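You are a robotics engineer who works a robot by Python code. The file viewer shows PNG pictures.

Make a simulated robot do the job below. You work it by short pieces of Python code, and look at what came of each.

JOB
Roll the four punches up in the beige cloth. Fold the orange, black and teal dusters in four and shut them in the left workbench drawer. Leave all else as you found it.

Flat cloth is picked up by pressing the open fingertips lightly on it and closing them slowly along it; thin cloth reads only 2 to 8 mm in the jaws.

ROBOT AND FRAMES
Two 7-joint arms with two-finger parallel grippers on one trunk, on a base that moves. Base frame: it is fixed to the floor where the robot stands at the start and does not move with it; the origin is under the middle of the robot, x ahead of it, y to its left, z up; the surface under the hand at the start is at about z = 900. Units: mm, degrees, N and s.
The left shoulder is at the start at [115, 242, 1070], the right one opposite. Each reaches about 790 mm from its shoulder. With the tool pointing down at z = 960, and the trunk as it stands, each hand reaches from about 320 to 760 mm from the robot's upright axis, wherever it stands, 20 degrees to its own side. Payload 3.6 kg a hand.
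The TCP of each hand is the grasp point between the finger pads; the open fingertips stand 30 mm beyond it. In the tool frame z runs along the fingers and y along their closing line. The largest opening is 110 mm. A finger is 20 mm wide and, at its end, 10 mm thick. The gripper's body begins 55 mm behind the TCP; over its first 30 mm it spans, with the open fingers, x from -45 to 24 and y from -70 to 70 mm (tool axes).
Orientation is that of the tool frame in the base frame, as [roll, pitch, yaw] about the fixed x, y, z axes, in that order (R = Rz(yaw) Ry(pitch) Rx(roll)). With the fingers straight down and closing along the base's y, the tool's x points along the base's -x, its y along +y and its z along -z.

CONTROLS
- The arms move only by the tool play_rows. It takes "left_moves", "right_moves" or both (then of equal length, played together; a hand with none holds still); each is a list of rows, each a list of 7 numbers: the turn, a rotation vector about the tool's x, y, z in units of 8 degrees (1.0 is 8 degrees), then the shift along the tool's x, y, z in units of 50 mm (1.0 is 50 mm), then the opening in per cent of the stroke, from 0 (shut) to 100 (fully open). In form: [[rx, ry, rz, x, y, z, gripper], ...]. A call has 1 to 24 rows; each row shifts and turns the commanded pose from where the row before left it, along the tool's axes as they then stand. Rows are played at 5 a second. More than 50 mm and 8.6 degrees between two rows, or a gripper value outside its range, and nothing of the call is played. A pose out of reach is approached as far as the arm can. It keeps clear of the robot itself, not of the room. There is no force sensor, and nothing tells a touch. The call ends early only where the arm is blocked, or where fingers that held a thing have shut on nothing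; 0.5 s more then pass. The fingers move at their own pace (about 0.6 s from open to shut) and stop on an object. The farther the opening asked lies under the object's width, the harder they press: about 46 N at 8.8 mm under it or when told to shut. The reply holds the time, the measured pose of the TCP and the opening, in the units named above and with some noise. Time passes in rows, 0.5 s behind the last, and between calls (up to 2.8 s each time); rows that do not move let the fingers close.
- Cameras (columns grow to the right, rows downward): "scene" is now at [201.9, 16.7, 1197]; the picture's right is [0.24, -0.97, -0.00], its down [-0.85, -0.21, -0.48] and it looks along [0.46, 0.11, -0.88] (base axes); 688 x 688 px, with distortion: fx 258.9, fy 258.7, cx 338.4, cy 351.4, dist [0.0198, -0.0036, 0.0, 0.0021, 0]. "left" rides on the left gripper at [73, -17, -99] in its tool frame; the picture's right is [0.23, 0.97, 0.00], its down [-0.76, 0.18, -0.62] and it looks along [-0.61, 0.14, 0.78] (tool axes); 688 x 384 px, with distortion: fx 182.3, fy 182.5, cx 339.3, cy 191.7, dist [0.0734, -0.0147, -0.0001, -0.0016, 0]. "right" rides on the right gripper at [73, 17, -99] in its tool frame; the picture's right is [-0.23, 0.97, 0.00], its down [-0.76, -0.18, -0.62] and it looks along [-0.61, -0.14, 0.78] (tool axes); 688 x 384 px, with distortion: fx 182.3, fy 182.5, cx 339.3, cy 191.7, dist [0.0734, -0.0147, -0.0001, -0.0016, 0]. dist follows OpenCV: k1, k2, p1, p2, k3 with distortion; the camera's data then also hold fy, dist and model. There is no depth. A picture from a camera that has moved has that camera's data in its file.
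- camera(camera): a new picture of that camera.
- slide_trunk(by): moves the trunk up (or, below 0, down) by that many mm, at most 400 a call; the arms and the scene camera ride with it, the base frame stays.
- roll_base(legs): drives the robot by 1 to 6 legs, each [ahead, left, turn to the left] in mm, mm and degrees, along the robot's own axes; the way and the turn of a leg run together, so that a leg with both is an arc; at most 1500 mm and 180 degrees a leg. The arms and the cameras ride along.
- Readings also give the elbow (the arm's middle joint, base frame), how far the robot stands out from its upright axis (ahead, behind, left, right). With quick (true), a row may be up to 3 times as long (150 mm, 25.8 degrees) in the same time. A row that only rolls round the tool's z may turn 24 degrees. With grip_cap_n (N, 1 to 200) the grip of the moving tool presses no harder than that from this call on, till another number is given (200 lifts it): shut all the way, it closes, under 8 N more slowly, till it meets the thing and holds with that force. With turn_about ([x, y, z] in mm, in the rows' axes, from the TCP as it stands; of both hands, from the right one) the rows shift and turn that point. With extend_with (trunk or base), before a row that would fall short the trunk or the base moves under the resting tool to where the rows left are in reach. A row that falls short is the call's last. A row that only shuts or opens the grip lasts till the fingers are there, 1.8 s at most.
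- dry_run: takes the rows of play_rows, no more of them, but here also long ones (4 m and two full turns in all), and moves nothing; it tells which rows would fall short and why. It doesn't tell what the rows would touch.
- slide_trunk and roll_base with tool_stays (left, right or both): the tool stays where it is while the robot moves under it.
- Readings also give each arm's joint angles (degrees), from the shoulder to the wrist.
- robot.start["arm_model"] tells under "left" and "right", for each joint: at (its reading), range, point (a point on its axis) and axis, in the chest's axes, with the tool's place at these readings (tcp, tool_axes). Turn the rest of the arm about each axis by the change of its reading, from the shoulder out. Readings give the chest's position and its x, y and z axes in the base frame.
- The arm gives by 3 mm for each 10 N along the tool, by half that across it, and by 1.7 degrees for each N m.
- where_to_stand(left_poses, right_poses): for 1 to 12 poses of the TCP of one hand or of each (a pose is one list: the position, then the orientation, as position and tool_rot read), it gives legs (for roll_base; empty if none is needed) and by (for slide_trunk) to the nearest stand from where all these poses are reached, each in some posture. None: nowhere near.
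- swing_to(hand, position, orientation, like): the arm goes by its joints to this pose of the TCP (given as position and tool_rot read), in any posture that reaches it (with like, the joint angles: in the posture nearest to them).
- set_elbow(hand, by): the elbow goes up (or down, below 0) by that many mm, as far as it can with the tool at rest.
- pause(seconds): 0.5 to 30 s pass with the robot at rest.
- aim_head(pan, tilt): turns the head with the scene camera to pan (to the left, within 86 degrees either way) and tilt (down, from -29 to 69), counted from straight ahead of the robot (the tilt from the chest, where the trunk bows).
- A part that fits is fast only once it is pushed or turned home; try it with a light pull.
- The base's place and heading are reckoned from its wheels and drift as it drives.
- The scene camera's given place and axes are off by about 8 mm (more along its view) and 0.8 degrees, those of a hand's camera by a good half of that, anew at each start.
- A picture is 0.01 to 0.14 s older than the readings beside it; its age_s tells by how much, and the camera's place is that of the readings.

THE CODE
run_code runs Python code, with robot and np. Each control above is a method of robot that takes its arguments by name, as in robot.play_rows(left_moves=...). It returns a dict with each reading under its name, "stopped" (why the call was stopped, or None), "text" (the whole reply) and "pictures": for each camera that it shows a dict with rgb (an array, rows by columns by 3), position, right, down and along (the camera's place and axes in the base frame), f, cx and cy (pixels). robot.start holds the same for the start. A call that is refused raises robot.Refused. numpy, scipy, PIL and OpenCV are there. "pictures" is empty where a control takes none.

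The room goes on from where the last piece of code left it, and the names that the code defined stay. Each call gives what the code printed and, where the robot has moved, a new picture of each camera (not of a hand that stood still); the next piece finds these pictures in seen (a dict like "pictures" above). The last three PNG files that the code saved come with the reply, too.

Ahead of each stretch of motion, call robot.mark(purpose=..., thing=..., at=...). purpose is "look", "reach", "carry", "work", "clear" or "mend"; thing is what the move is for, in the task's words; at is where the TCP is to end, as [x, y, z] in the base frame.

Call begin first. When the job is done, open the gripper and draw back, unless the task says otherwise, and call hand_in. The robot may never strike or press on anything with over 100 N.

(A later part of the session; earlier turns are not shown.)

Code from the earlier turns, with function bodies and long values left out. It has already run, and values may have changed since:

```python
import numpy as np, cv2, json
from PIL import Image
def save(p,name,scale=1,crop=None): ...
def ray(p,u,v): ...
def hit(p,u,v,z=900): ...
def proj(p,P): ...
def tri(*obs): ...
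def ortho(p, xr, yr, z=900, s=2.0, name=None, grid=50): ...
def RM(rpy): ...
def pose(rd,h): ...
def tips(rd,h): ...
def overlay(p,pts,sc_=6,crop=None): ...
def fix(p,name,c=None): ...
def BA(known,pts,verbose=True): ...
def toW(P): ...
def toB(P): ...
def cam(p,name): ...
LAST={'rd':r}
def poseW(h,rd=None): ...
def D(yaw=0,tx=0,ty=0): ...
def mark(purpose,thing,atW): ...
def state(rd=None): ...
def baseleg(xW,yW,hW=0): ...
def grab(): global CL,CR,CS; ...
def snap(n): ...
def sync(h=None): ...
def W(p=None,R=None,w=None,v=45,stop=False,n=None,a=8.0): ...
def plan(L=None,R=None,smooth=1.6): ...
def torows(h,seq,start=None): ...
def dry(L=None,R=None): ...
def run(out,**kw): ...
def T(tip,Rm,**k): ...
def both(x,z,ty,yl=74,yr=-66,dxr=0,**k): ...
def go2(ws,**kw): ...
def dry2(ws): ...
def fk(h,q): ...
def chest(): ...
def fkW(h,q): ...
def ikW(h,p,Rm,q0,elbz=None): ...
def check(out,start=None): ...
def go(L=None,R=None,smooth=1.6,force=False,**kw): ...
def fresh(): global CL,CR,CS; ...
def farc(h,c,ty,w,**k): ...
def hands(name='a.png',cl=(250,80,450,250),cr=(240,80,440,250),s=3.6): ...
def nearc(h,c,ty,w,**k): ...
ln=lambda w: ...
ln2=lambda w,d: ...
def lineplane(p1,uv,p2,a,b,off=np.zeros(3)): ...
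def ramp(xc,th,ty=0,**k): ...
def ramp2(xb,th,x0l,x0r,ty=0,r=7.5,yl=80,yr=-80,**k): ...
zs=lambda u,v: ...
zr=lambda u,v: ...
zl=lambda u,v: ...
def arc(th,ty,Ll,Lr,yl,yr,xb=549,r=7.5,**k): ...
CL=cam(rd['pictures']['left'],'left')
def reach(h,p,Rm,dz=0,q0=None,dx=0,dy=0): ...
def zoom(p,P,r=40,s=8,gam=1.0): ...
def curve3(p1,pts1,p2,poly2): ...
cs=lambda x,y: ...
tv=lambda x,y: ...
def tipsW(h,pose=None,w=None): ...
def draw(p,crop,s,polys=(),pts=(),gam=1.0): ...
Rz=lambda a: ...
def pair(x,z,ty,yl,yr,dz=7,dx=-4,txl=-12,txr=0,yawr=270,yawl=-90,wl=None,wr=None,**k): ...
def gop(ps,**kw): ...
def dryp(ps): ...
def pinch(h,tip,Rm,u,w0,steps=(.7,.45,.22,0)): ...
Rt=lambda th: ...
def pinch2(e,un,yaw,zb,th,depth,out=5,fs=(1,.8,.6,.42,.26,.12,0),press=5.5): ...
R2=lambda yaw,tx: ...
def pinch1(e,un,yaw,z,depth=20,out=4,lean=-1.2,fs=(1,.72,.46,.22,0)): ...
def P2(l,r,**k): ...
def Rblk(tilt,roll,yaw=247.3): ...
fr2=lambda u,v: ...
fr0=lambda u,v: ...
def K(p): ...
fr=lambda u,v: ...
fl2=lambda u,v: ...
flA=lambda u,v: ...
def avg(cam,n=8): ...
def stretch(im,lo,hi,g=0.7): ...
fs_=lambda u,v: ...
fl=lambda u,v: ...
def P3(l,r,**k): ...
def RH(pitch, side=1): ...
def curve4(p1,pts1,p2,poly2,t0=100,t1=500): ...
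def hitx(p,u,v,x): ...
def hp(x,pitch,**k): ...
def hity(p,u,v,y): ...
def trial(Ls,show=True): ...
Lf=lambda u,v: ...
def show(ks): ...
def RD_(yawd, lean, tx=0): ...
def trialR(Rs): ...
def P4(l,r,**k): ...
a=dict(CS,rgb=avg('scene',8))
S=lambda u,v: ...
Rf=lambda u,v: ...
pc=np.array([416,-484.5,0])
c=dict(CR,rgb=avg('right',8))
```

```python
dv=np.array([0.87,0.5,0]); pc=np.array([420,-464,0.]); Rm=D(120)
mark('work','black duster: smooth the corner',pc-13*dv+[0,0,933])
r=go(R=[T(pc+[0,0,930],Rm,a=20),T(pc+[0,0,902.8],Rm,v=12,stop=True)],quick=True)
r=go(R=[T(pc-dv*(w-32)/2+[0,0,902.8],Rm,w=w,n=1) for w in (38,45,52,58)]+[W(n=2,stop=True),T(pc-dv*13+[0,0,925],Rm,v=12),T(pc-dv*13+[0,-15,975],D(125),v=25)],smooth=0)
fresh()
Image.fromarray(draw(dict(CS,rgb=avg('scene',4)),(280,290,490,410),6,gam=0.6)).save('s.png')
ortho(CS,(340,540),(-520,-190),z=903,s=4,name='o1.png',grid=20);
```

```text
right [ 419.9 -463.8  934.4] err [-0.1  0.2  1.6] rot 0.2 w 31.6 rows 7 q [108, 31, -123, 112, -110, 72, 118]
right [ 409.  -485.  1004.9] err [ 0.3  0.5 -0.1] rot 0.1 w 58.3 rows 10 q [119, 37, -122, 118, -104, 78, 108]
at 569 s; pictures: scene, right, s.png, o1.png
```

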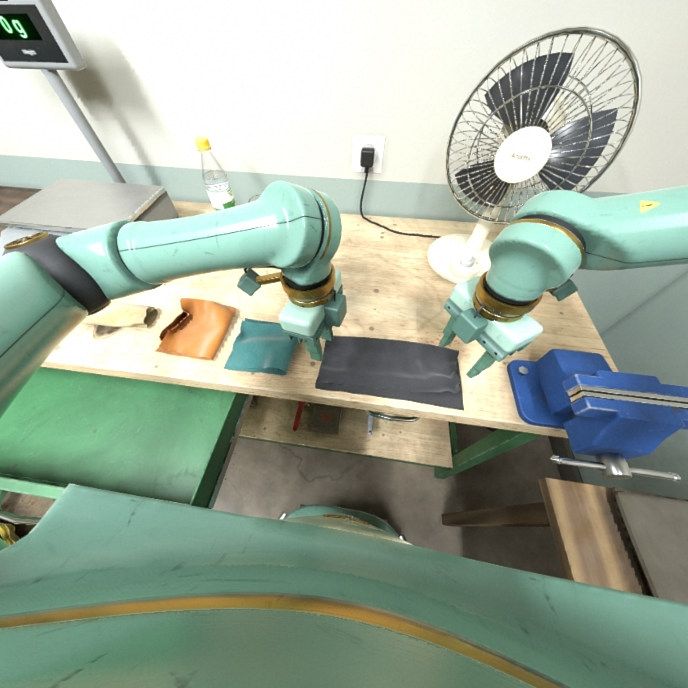

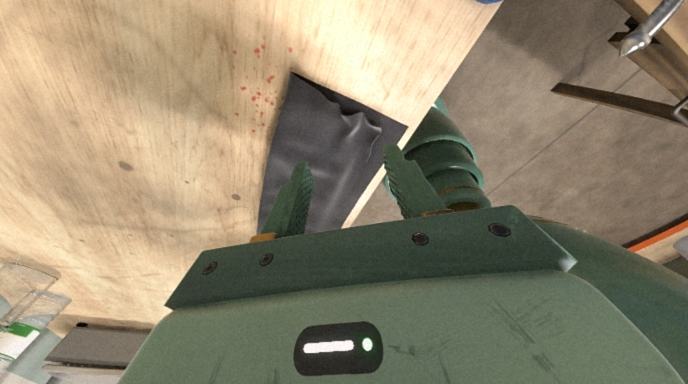

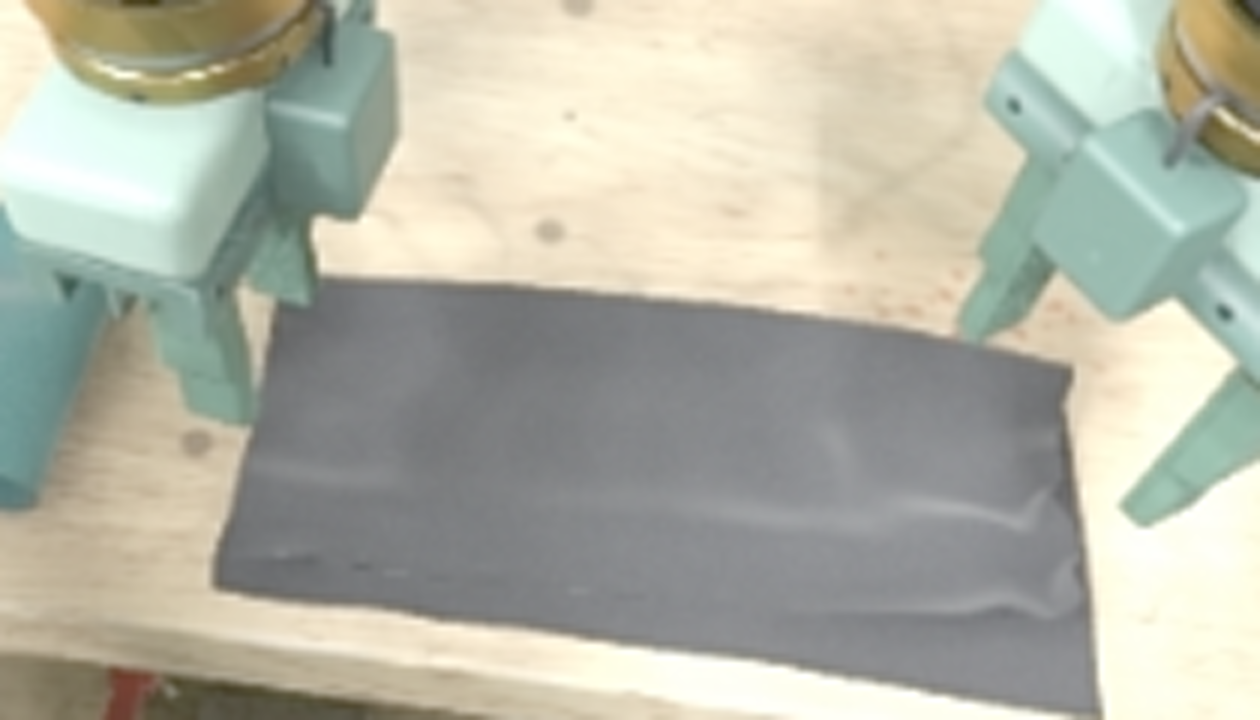

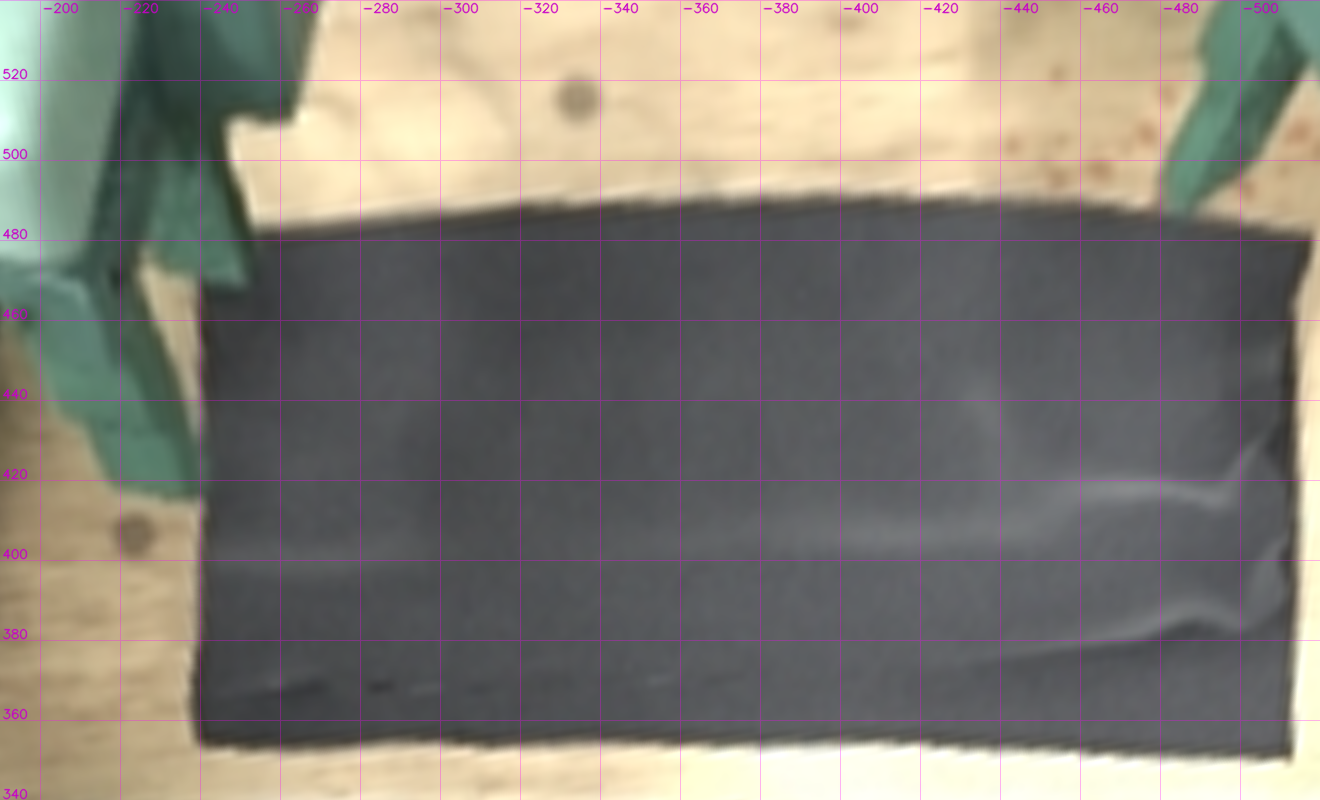

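```python
mark('reach','black duster right end',[438,-497,965])
Lw=[T([410,-300,985],D(-128,-2,0),w=38),T([425,-400,975],D(-160,-2,0),w=40),T([438,-492,945],D(-180),w=40)]
Rw=[T([395,-530,1060],D(140,0,0),w=40),T([385,-610,1115],D(165,0,0),w=25),T([385,-650,1125],D(180,0,0))]
r=go(L=Lw,R=Rw)
fresh()
b=dict(CL,rgb=avg('left',5)); b['rgb']=(255*(b['rgb']/255.)**0.6).astype(np.uint8)
ortho(b,(330,520),(-560,-360),z=900,s=5,name='o2.png',grid=10);
print(hit(CS,*proj(CS,(353,-240,903))[0],903))
```

```text
left [ 437.1 -492.4  974.7] err [-0.9 -0.4 -0.3] rot 0.4 w 38.5 rows 10 q [74, -23, -68, 55, 99, -128, -64]
right [ 384.9 -651.1 1154.7] err [-0.1 -1.1 -0.3] rot 0.3 w 26.1 rows 10 q [145, 67, -122, 119, -106, 113, 10]
[ 353. -240.  903.]
at 571 s; pictures: scene, right, left, o2.png
```

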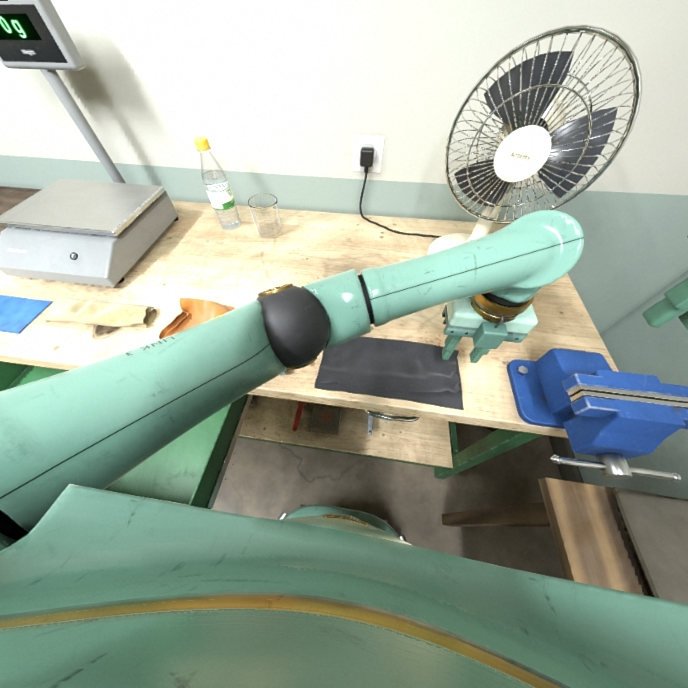

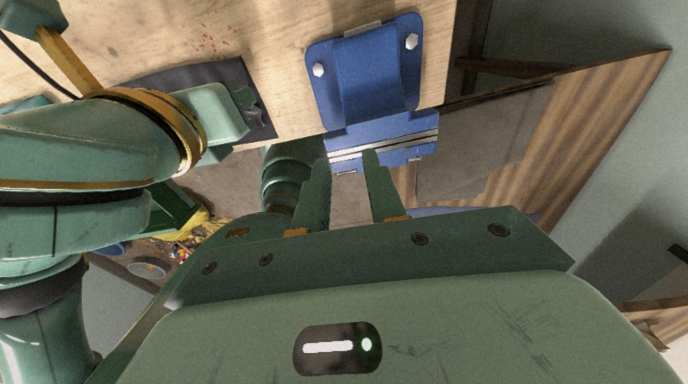

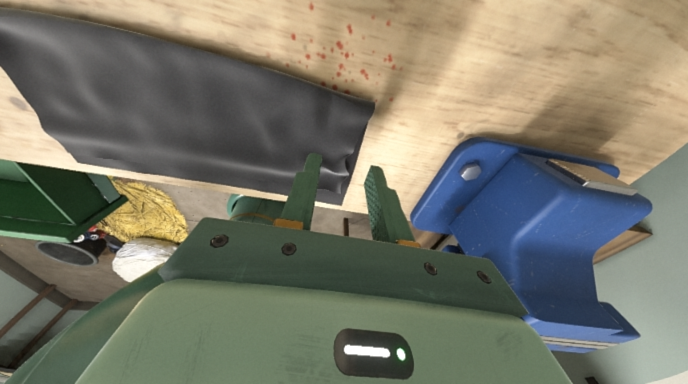

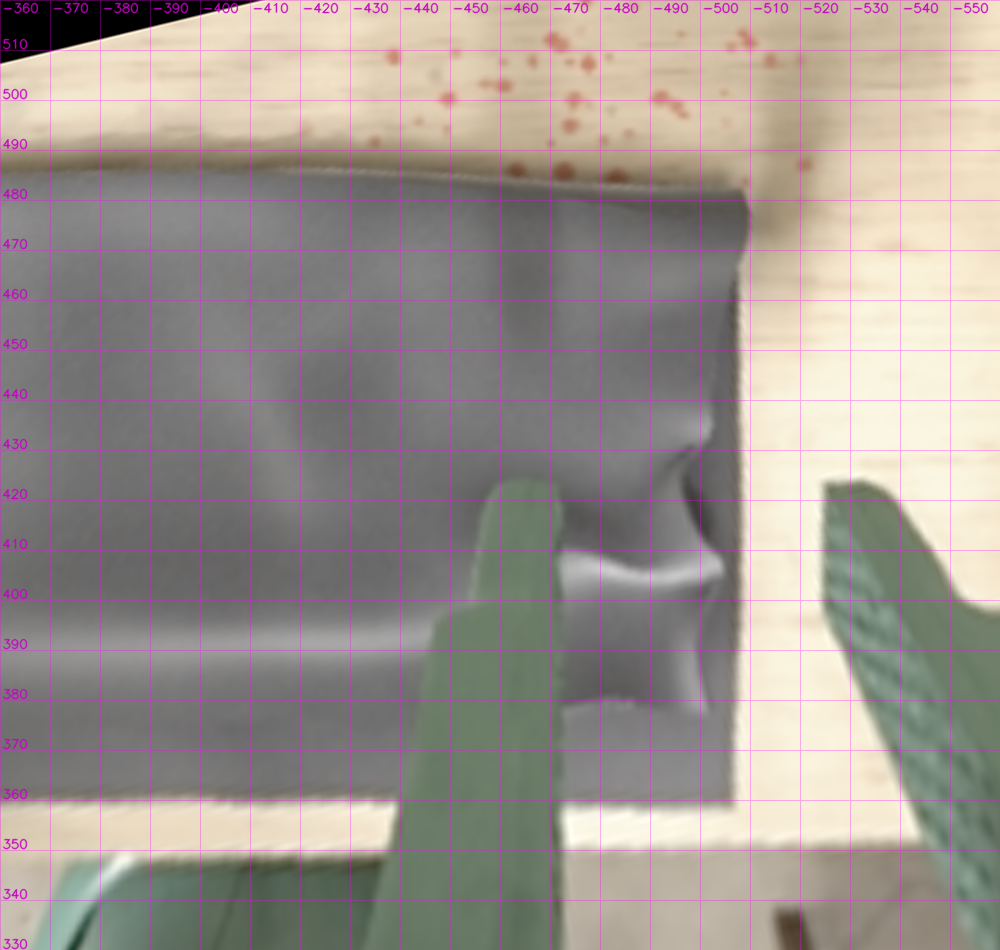

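```python
e=np.array([436,-508.5,0]); un=np.array([0,1.,0])
ws=pinch2(e,un,-180,897.4,2.1,35,out=6,fs=(1,.85,.7,.55,.42,.28,.12,0),press=5)
k0=ws[0]
r=go(L=[W(k0['p']+[0,0,16],k0['R'],w=k0['w']+1,v=22),W(k0['p'],k0['R'],w=k0['w'],v=9),W(n=1)])
fresh(); Image.fromarray(draw(CL,(220,60,460,240),4,gam=0.6)).save('l.png')
```

```text
DRY: left hand would fall short: row 3 (row 3: joint 2 at its end (1 is at the shoulder); short by 5.0 mm and 0.0 degrees; the last pose is in reach with the trunk moved by -50.0 mm; with extend_with the robot looks for a place from which the rows are in reach)
Traceback (most recent call last):
  File "code313", line 4, in <module>
    r=go(L=[W(k0['p']+[0,0,16],k0['R'],w=k0['w']+1,v=22),W(k0['p'],k0['R'],w=k0['w'],v=9),W(n=1)])
  File "code30", line 10, in go
    if not force and not check(out): raise RuntimeError('not played')
                                     ^^^^^^^^^^^^^^^^^^^^^^^^^^^^^^^^
RuntimeError: not played
at 571 s; pictures: scene
```

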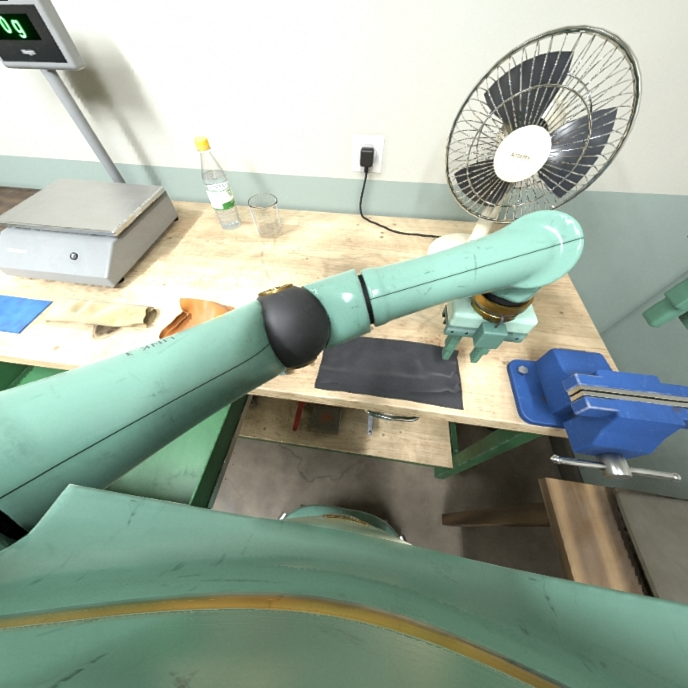

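```python
leg=baseleg(2,-363,-0.5); print(leg)
r=robot.roll_base(legs=[leg],tool_stays='both'); LAST['rd']=r; print(r['stopped']); sync(); state()
fresh()
b=dict(CL,rgb=avg('left',5)); b['rgb']=(255*(b['rgb']/255.)**0.6).astype(np.uint8)
ortho(b,(330,520),(-560,-360),z=900,s=5,name='o2.png',grid=10);
```

```text
[2.4583446929967616, -37.701727549996775, 0.0]
None
left [ 437.3 -492.8  975. ] yaw,tx,ty [-179.8    0.2   -0.1] w 38.5 q [72, -14, -69, 68, 105, -132, -57] elb [ 338. -226. 1110.]
right [ 384.7 -651.3 1154.7] yaw,tx,ty [179.8  -0.1  -0.2] w 26.1 q [141, 62, -118, 121, -103, 110, 18] elb [ 192. -867. 1332.]
t 572.8 stopped None base [-72.9, -488.5, -6.2] chest [  45. -361. 1225.]
at 573 s; pictures: scene, o2.png
```

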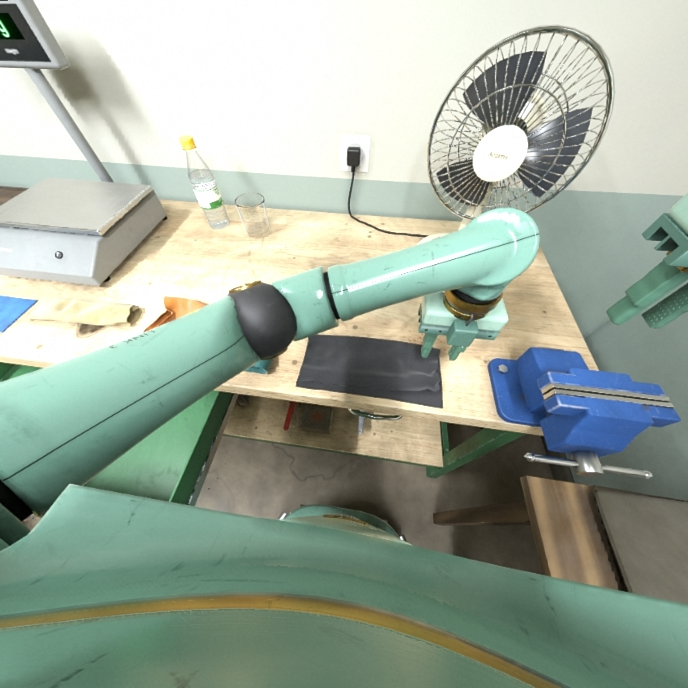

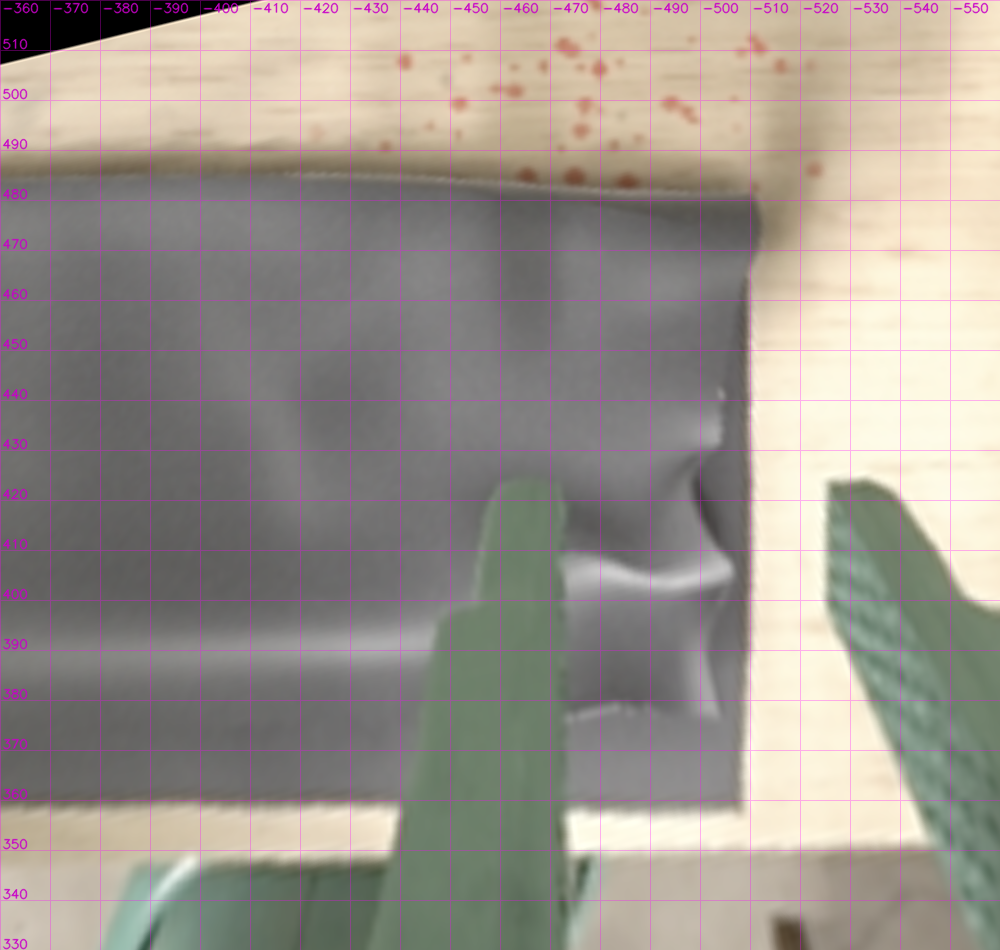

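```python
e=np.array([433,-510.5,0]); un=np.array([0,1.,0])
ws=pinch2(e,un,-180,897.4,2.1,36,out=6,fs=(1,.86,.72,.57,.42,.28,.12,0),press=5)
k0=ws[0]
mark('reach','black duster right end',k0['p'])
try:
    r=go(L=[W(k0['p']+[0,0,16],k0['R'],w=k0['w'],v=22),W(k0['p'],k0['R'],w=k0['w'],v=9,stop=True)]+ws[1:],smooth=0,grip_cap_n=30)
except RuntimeError as ex: print(ex)
fresh(); Image.fromarray(np.hstack([draw(CL,(260,60,420,240),5,gam=0.6),draw(CS,(380,310,470,410),9,gam=0.6)])).save('l.png')
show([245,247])
```

```text
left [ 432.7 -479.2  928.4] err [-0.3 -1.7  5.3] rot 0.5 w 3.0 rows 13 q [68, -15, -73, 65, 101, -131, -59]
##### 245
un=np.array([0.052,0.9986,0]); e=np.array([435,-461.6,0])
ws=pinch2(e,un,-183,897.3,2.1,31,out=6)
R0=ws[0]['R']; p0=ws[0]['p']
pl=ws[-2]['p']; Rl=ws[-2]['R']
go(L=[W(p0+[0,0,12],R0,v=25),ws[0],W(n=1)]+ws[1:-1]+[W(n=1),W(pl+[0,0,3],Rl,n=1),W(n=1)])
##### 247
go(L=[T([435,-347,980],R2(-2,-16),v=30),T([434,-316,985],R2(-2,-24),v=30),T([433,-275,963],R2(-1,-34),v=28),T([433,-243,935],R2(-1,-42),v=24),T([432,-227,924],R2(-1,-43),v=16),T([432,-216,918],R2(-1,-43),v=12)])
at 576 s; pictures: scene, left, l.png
```

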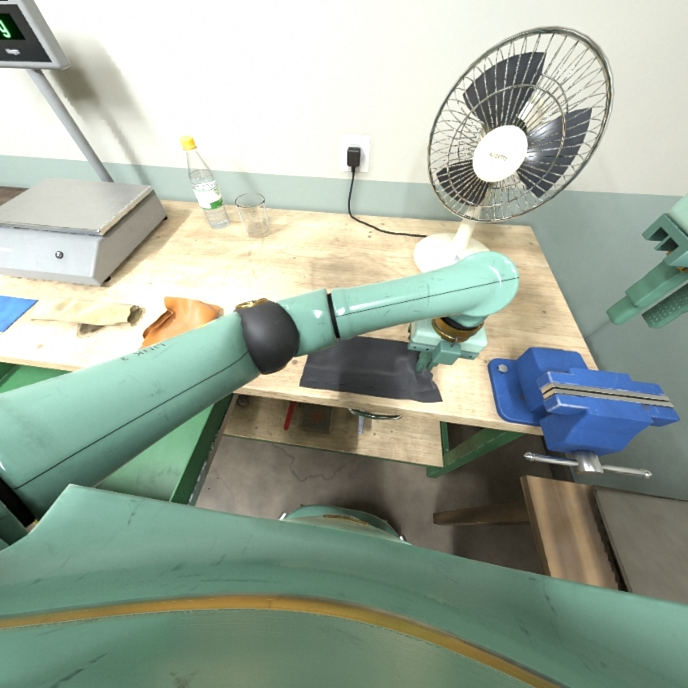

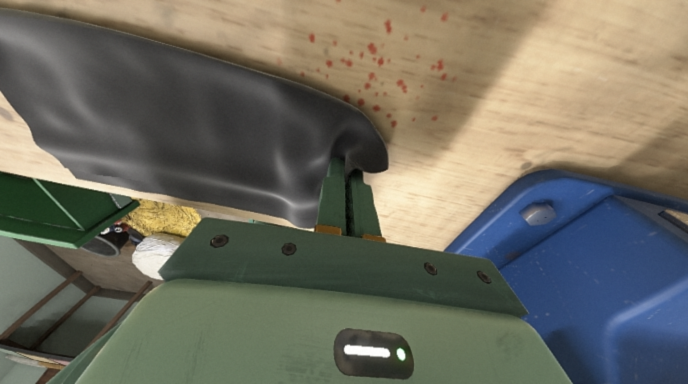

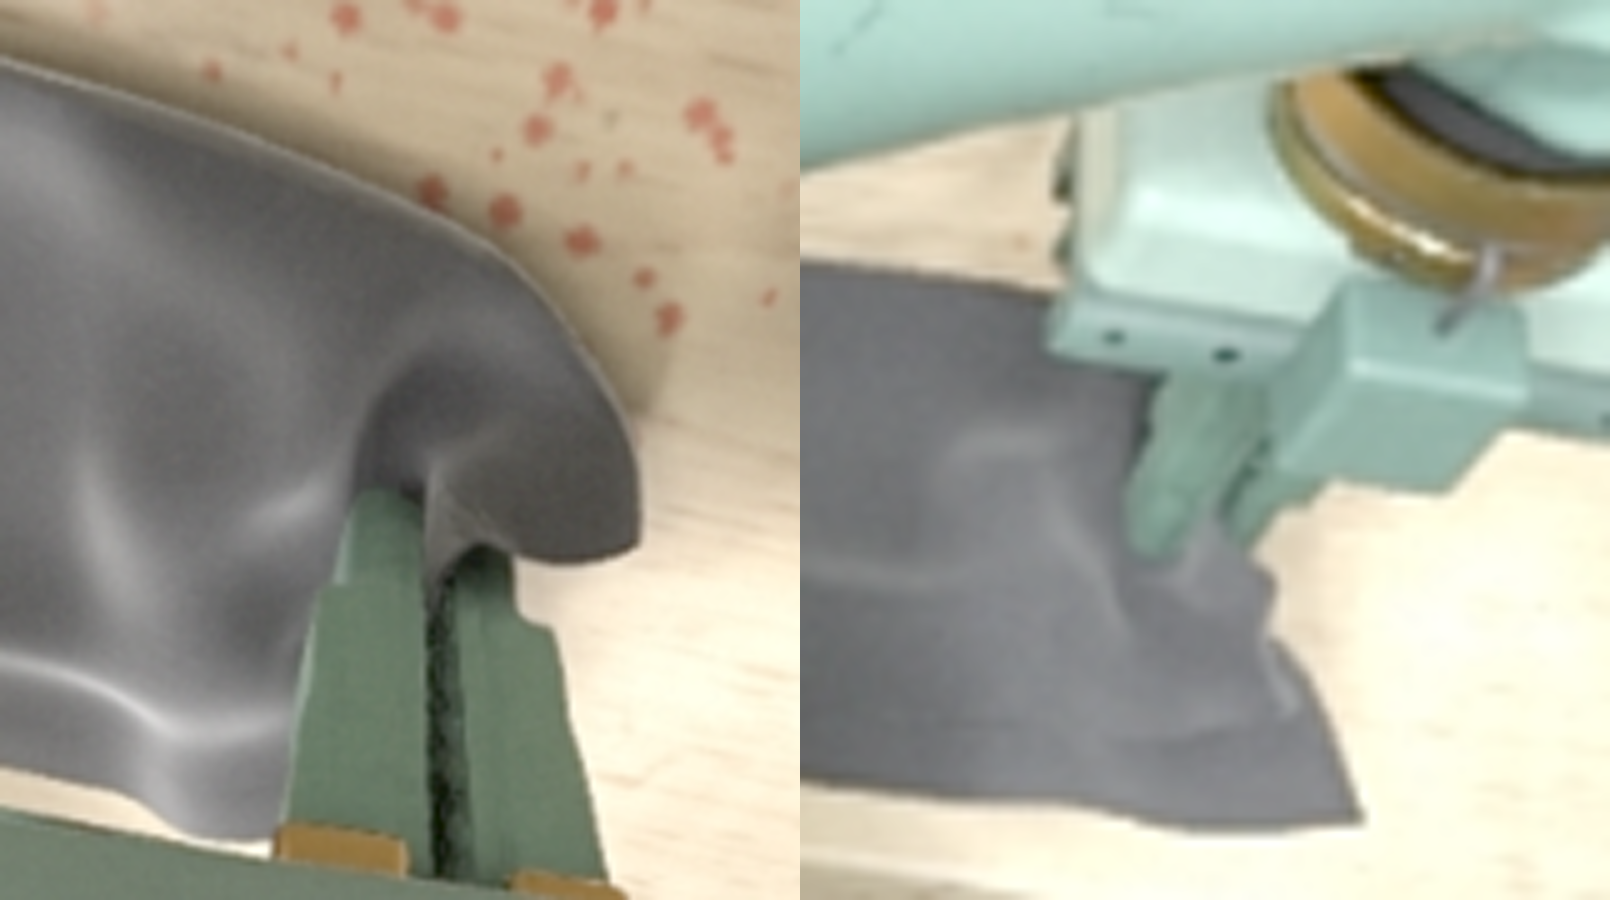

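```python
mark('work','black duster: second fold',[430,-255,940])
r=go(L=[T([433,-471,914],R2(0,2),v=12),T([433,-452,938],R2(0,-3),v=22),T([433,-428,960],R2(0,-9),v=24)])
fresh(); Image.fromarray(np.hstack([draw(CL,(240,60,420,260),4.5,gam=0.6),draw(CS,(350,310,450,410),9,gam=0.6)])).save('l.png')
Image.fromarray(draw(CR,(100,30,320,190),5,gam=0.6)).save('r.png')
ortho(CS,(330,540),(-530,-200),z=902,s=3,name='o1.png',grid=20);
```

```text
left [ 433.1 -423.3  989.6] err [ 0.1  0.  -0. ] rot 0.1 w 2.9 rows 5 q [68, 3, -64, 92, 109, -130, -56]
at 578 s; pictures: scene, left, l.png, r.png, o1.png
```

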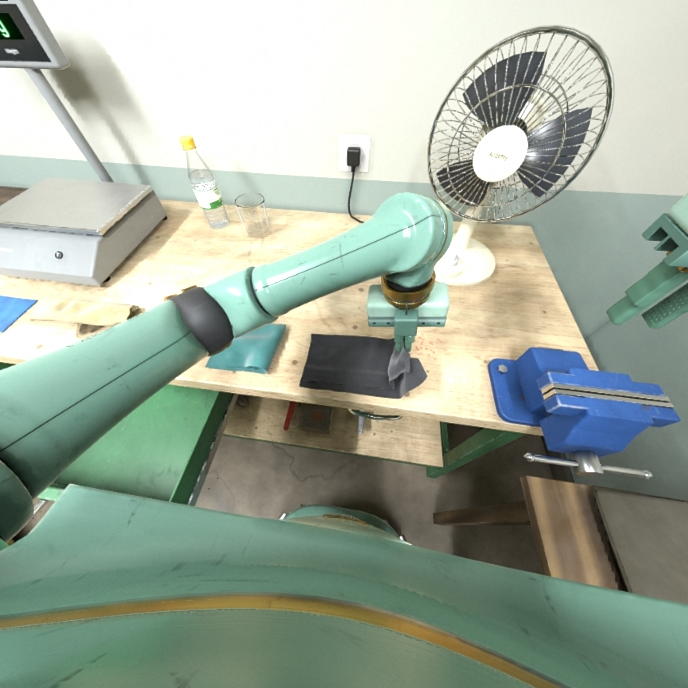

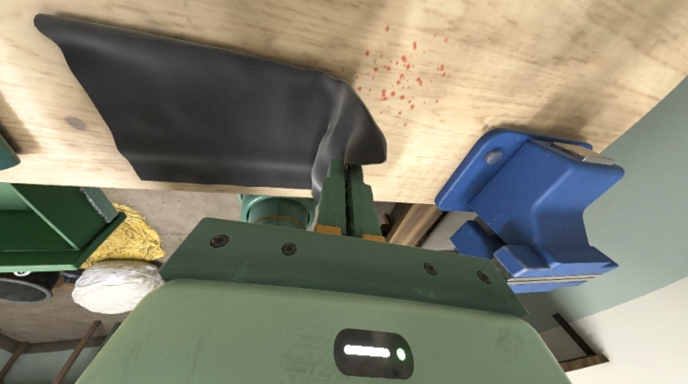

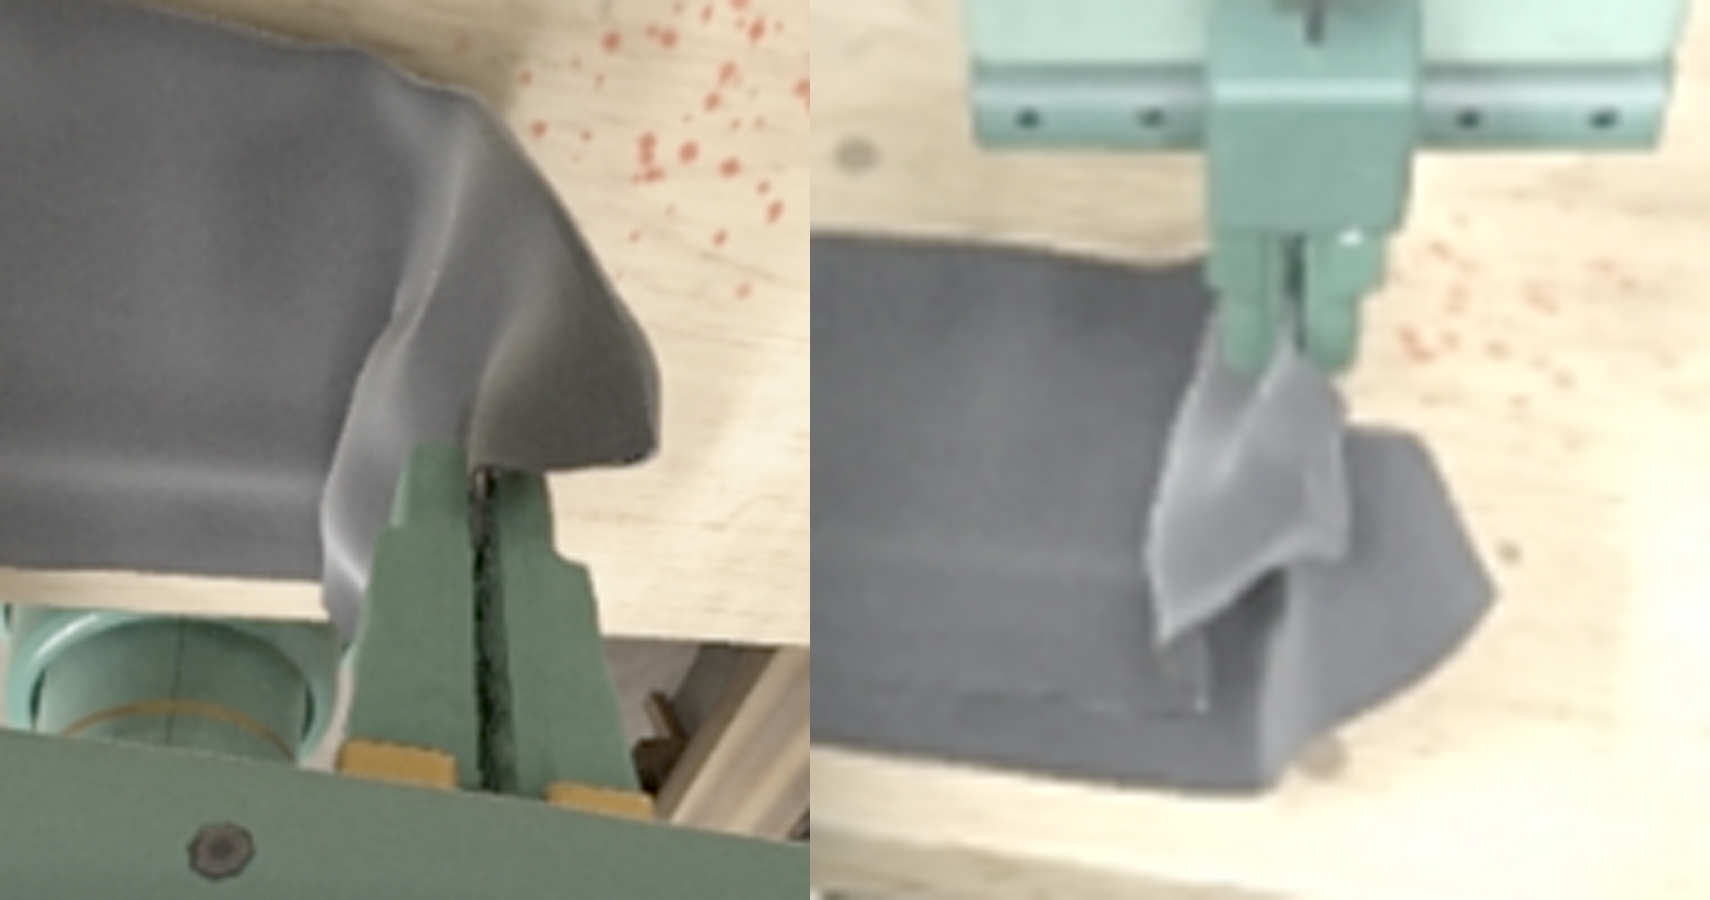

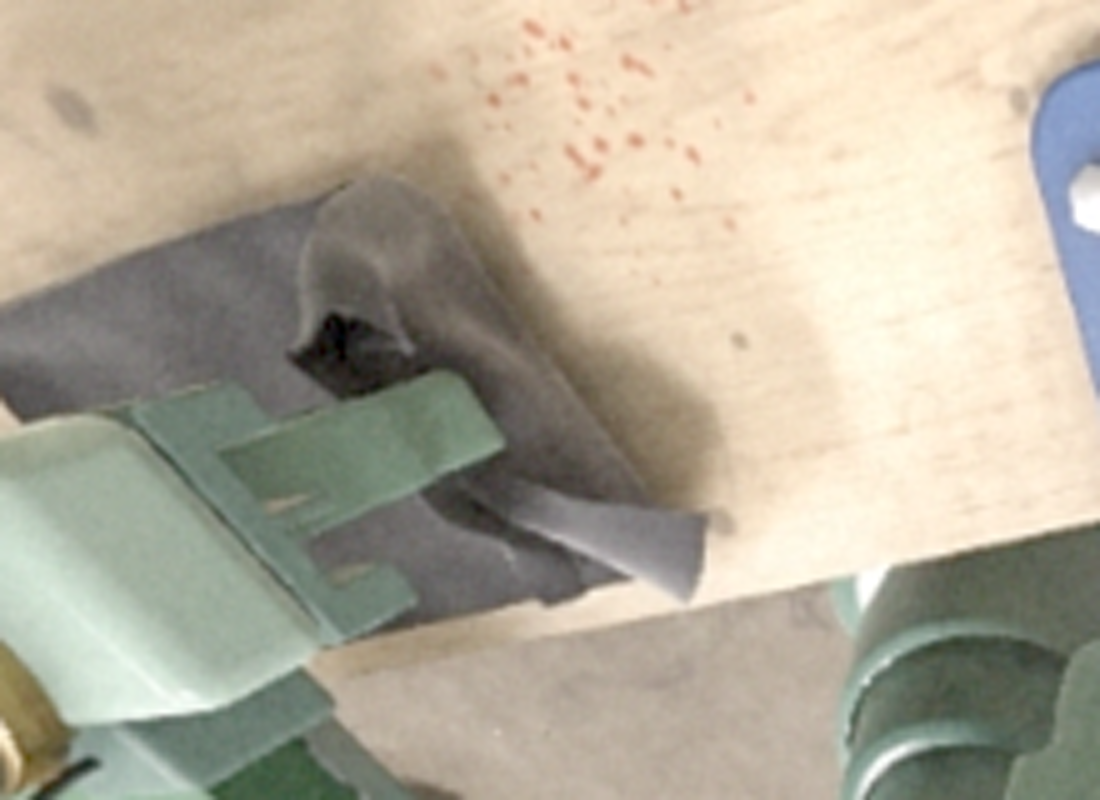

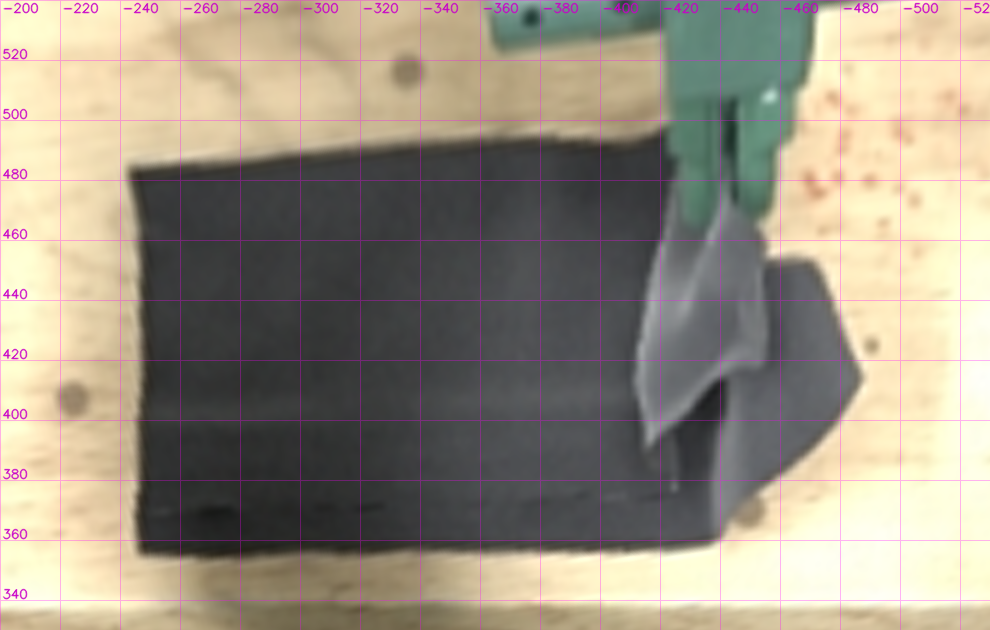

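```python
r=go(L=[T([433,-400,979],R2(0,-16),v=28),T([432,-372,984],R2(0,-24),v=28),T([432,-335,963],R2(0,-34),v=26),T([431,-306,937],R2(0,-42),v=22),T([431,-292,925],R2(0,-43),v=14),T([431,-283,919],R2(0,-43),v=10)])
fresh(); Image.fromarray(np.hstack([draw(CL,(220,40,460,260),4,gam=0.6),draw(CS,(285,310,395,420),8,gam=0.6)])).save('l.png')
ortho(CS,(330,540),(-430,-200),z=904,s=4,name='o1.png',grid=20);
```

```text
left [ 431.2 -261.5  941. ] err [0.2 1.1 0.1] rot 0.1 w 3.0 rows 9 q [30, 27, -25, 110, 105, -107, -102]
at 580 s; pictures: scene, left, l.png, o1.png
```

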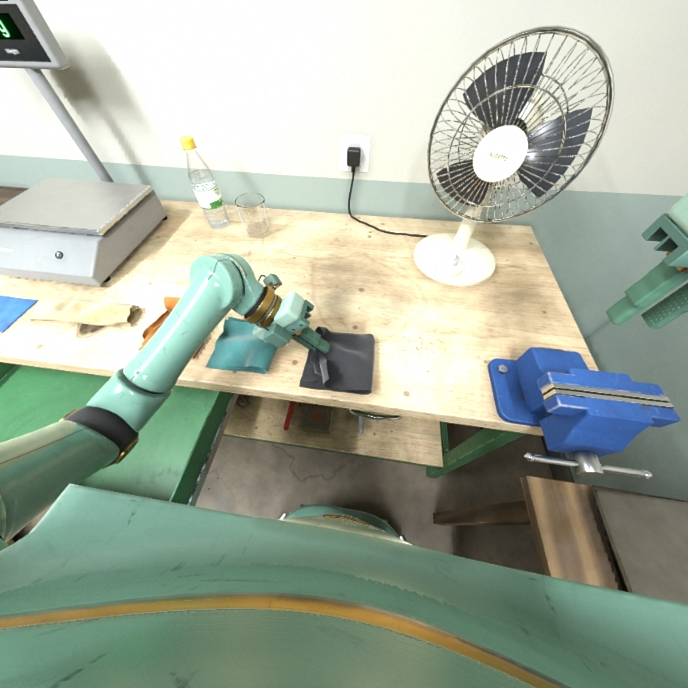

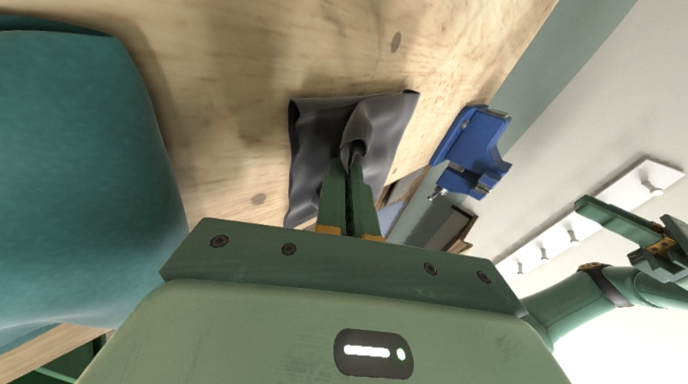

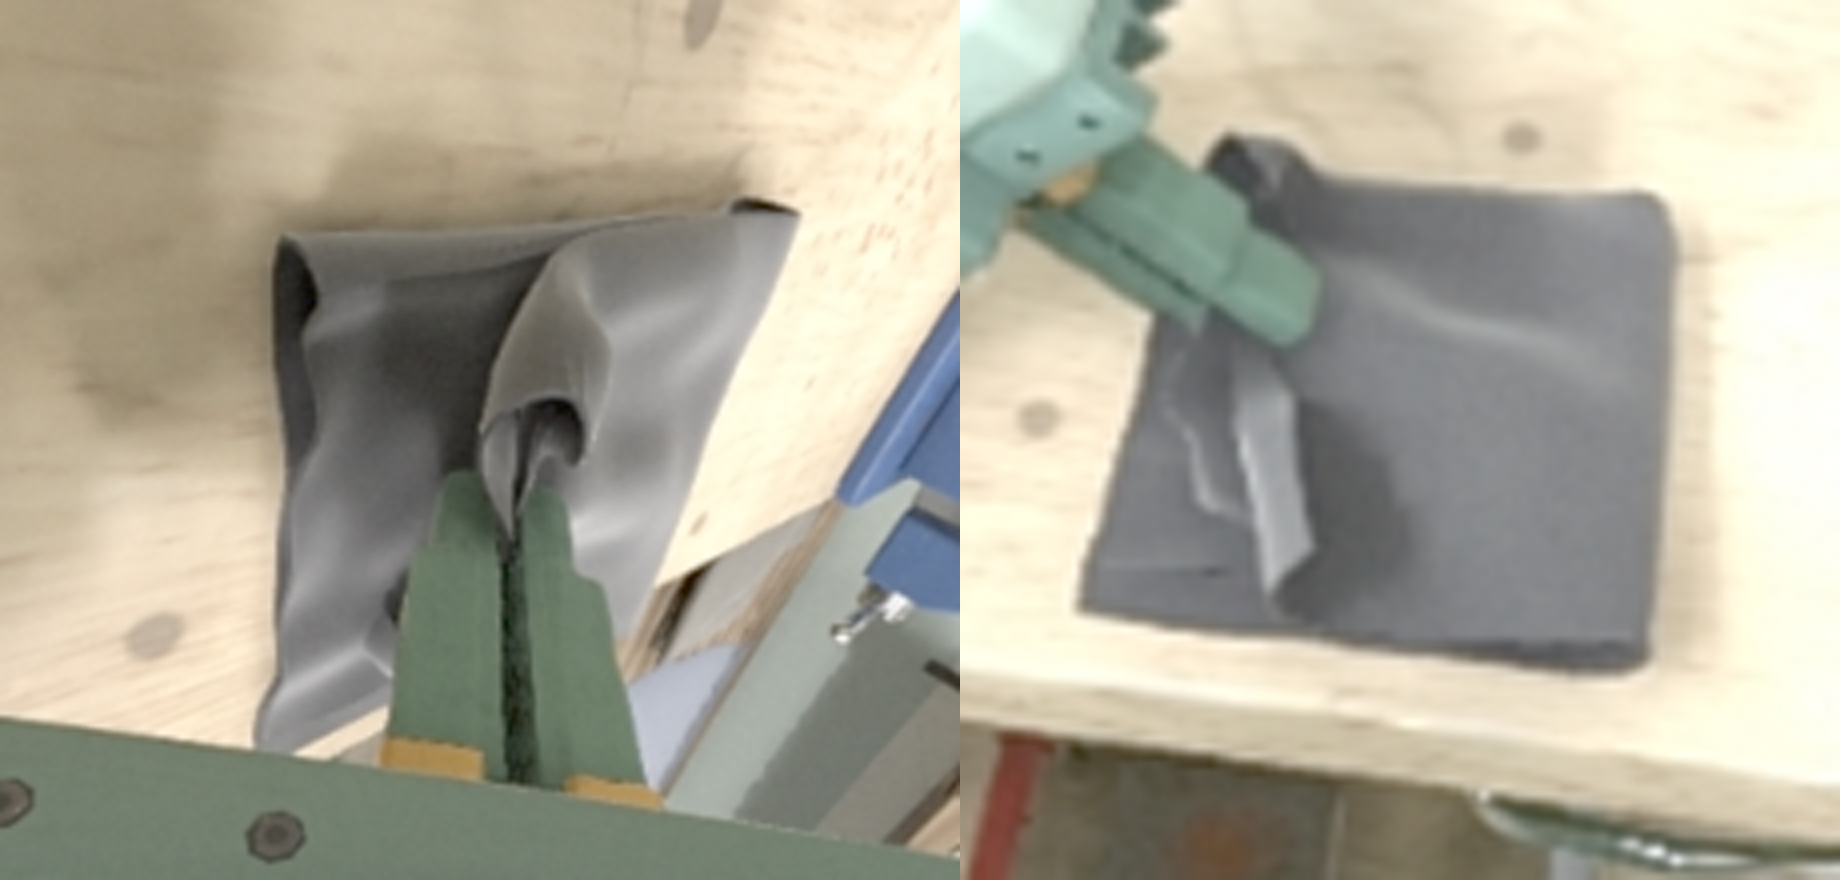

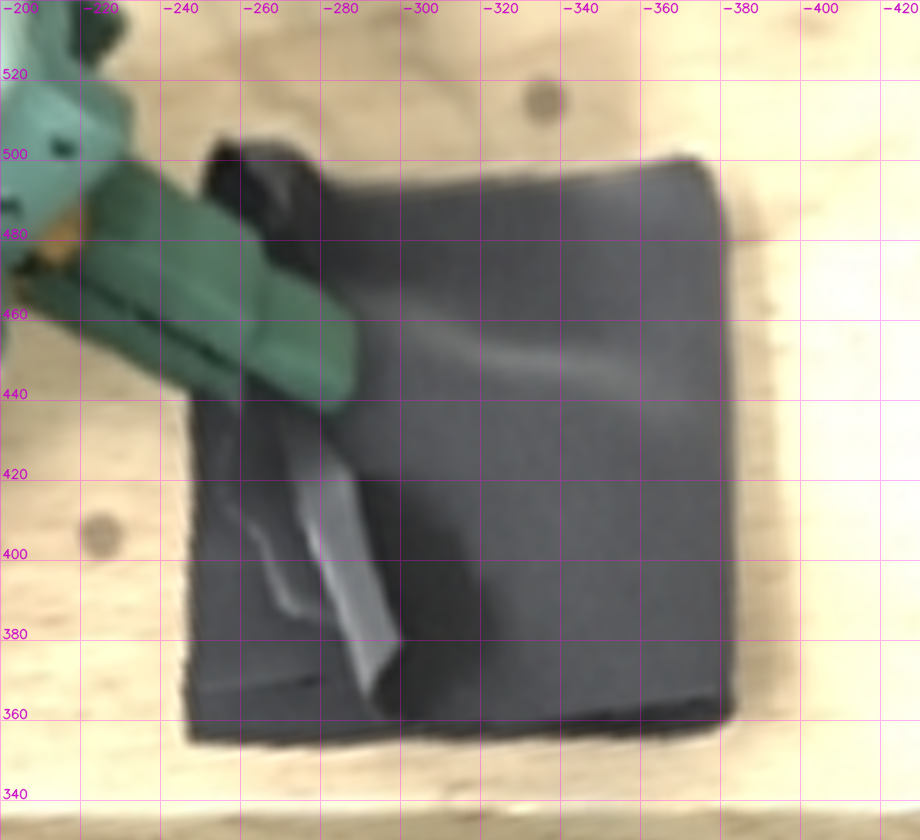

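```python
mark('clear','black duster',[431,-250,995])
r=go(L=[T([431,-282,921],R2(0,-39),w=24,n=1),T([431,-275,918],R2(0,-30),w=24,n=1),T([431,-266,916],R2(0,-21),w=21,n=1),T([431,-258,917],R2(0,-14),w=20,n=1),T([431,-250,922],R2(0,-12),w=20,n=1),T([431,-247,942],R2(0,-10),w=20,n=1),T([434,-250,972],R2(0,-6),w=20,n=1)])
fresh(); Image.fromarray(np.hstack([draw(dict(CL,rgb=avg('left',4)),(260,20,520,240),4,gam=0.6),draw(dict(CS,rgb=avg('scene',4)),(285,310,395,420),8,gam=0.6)])).save('l.png')
ortho(CS,(330,540),(-430,-200),z=904,s=4,name='o1.png',grid=20);
```

```text
left [ 434.7 -245.6 1001.4] err [ 0.7  1.2 -0.4] rot 0.3 w 21.0 rows 8 q [67, 32, -59, 112, 122, -134, -59]
at 582 s; pictures: scene, left, l.png, o1.png
```

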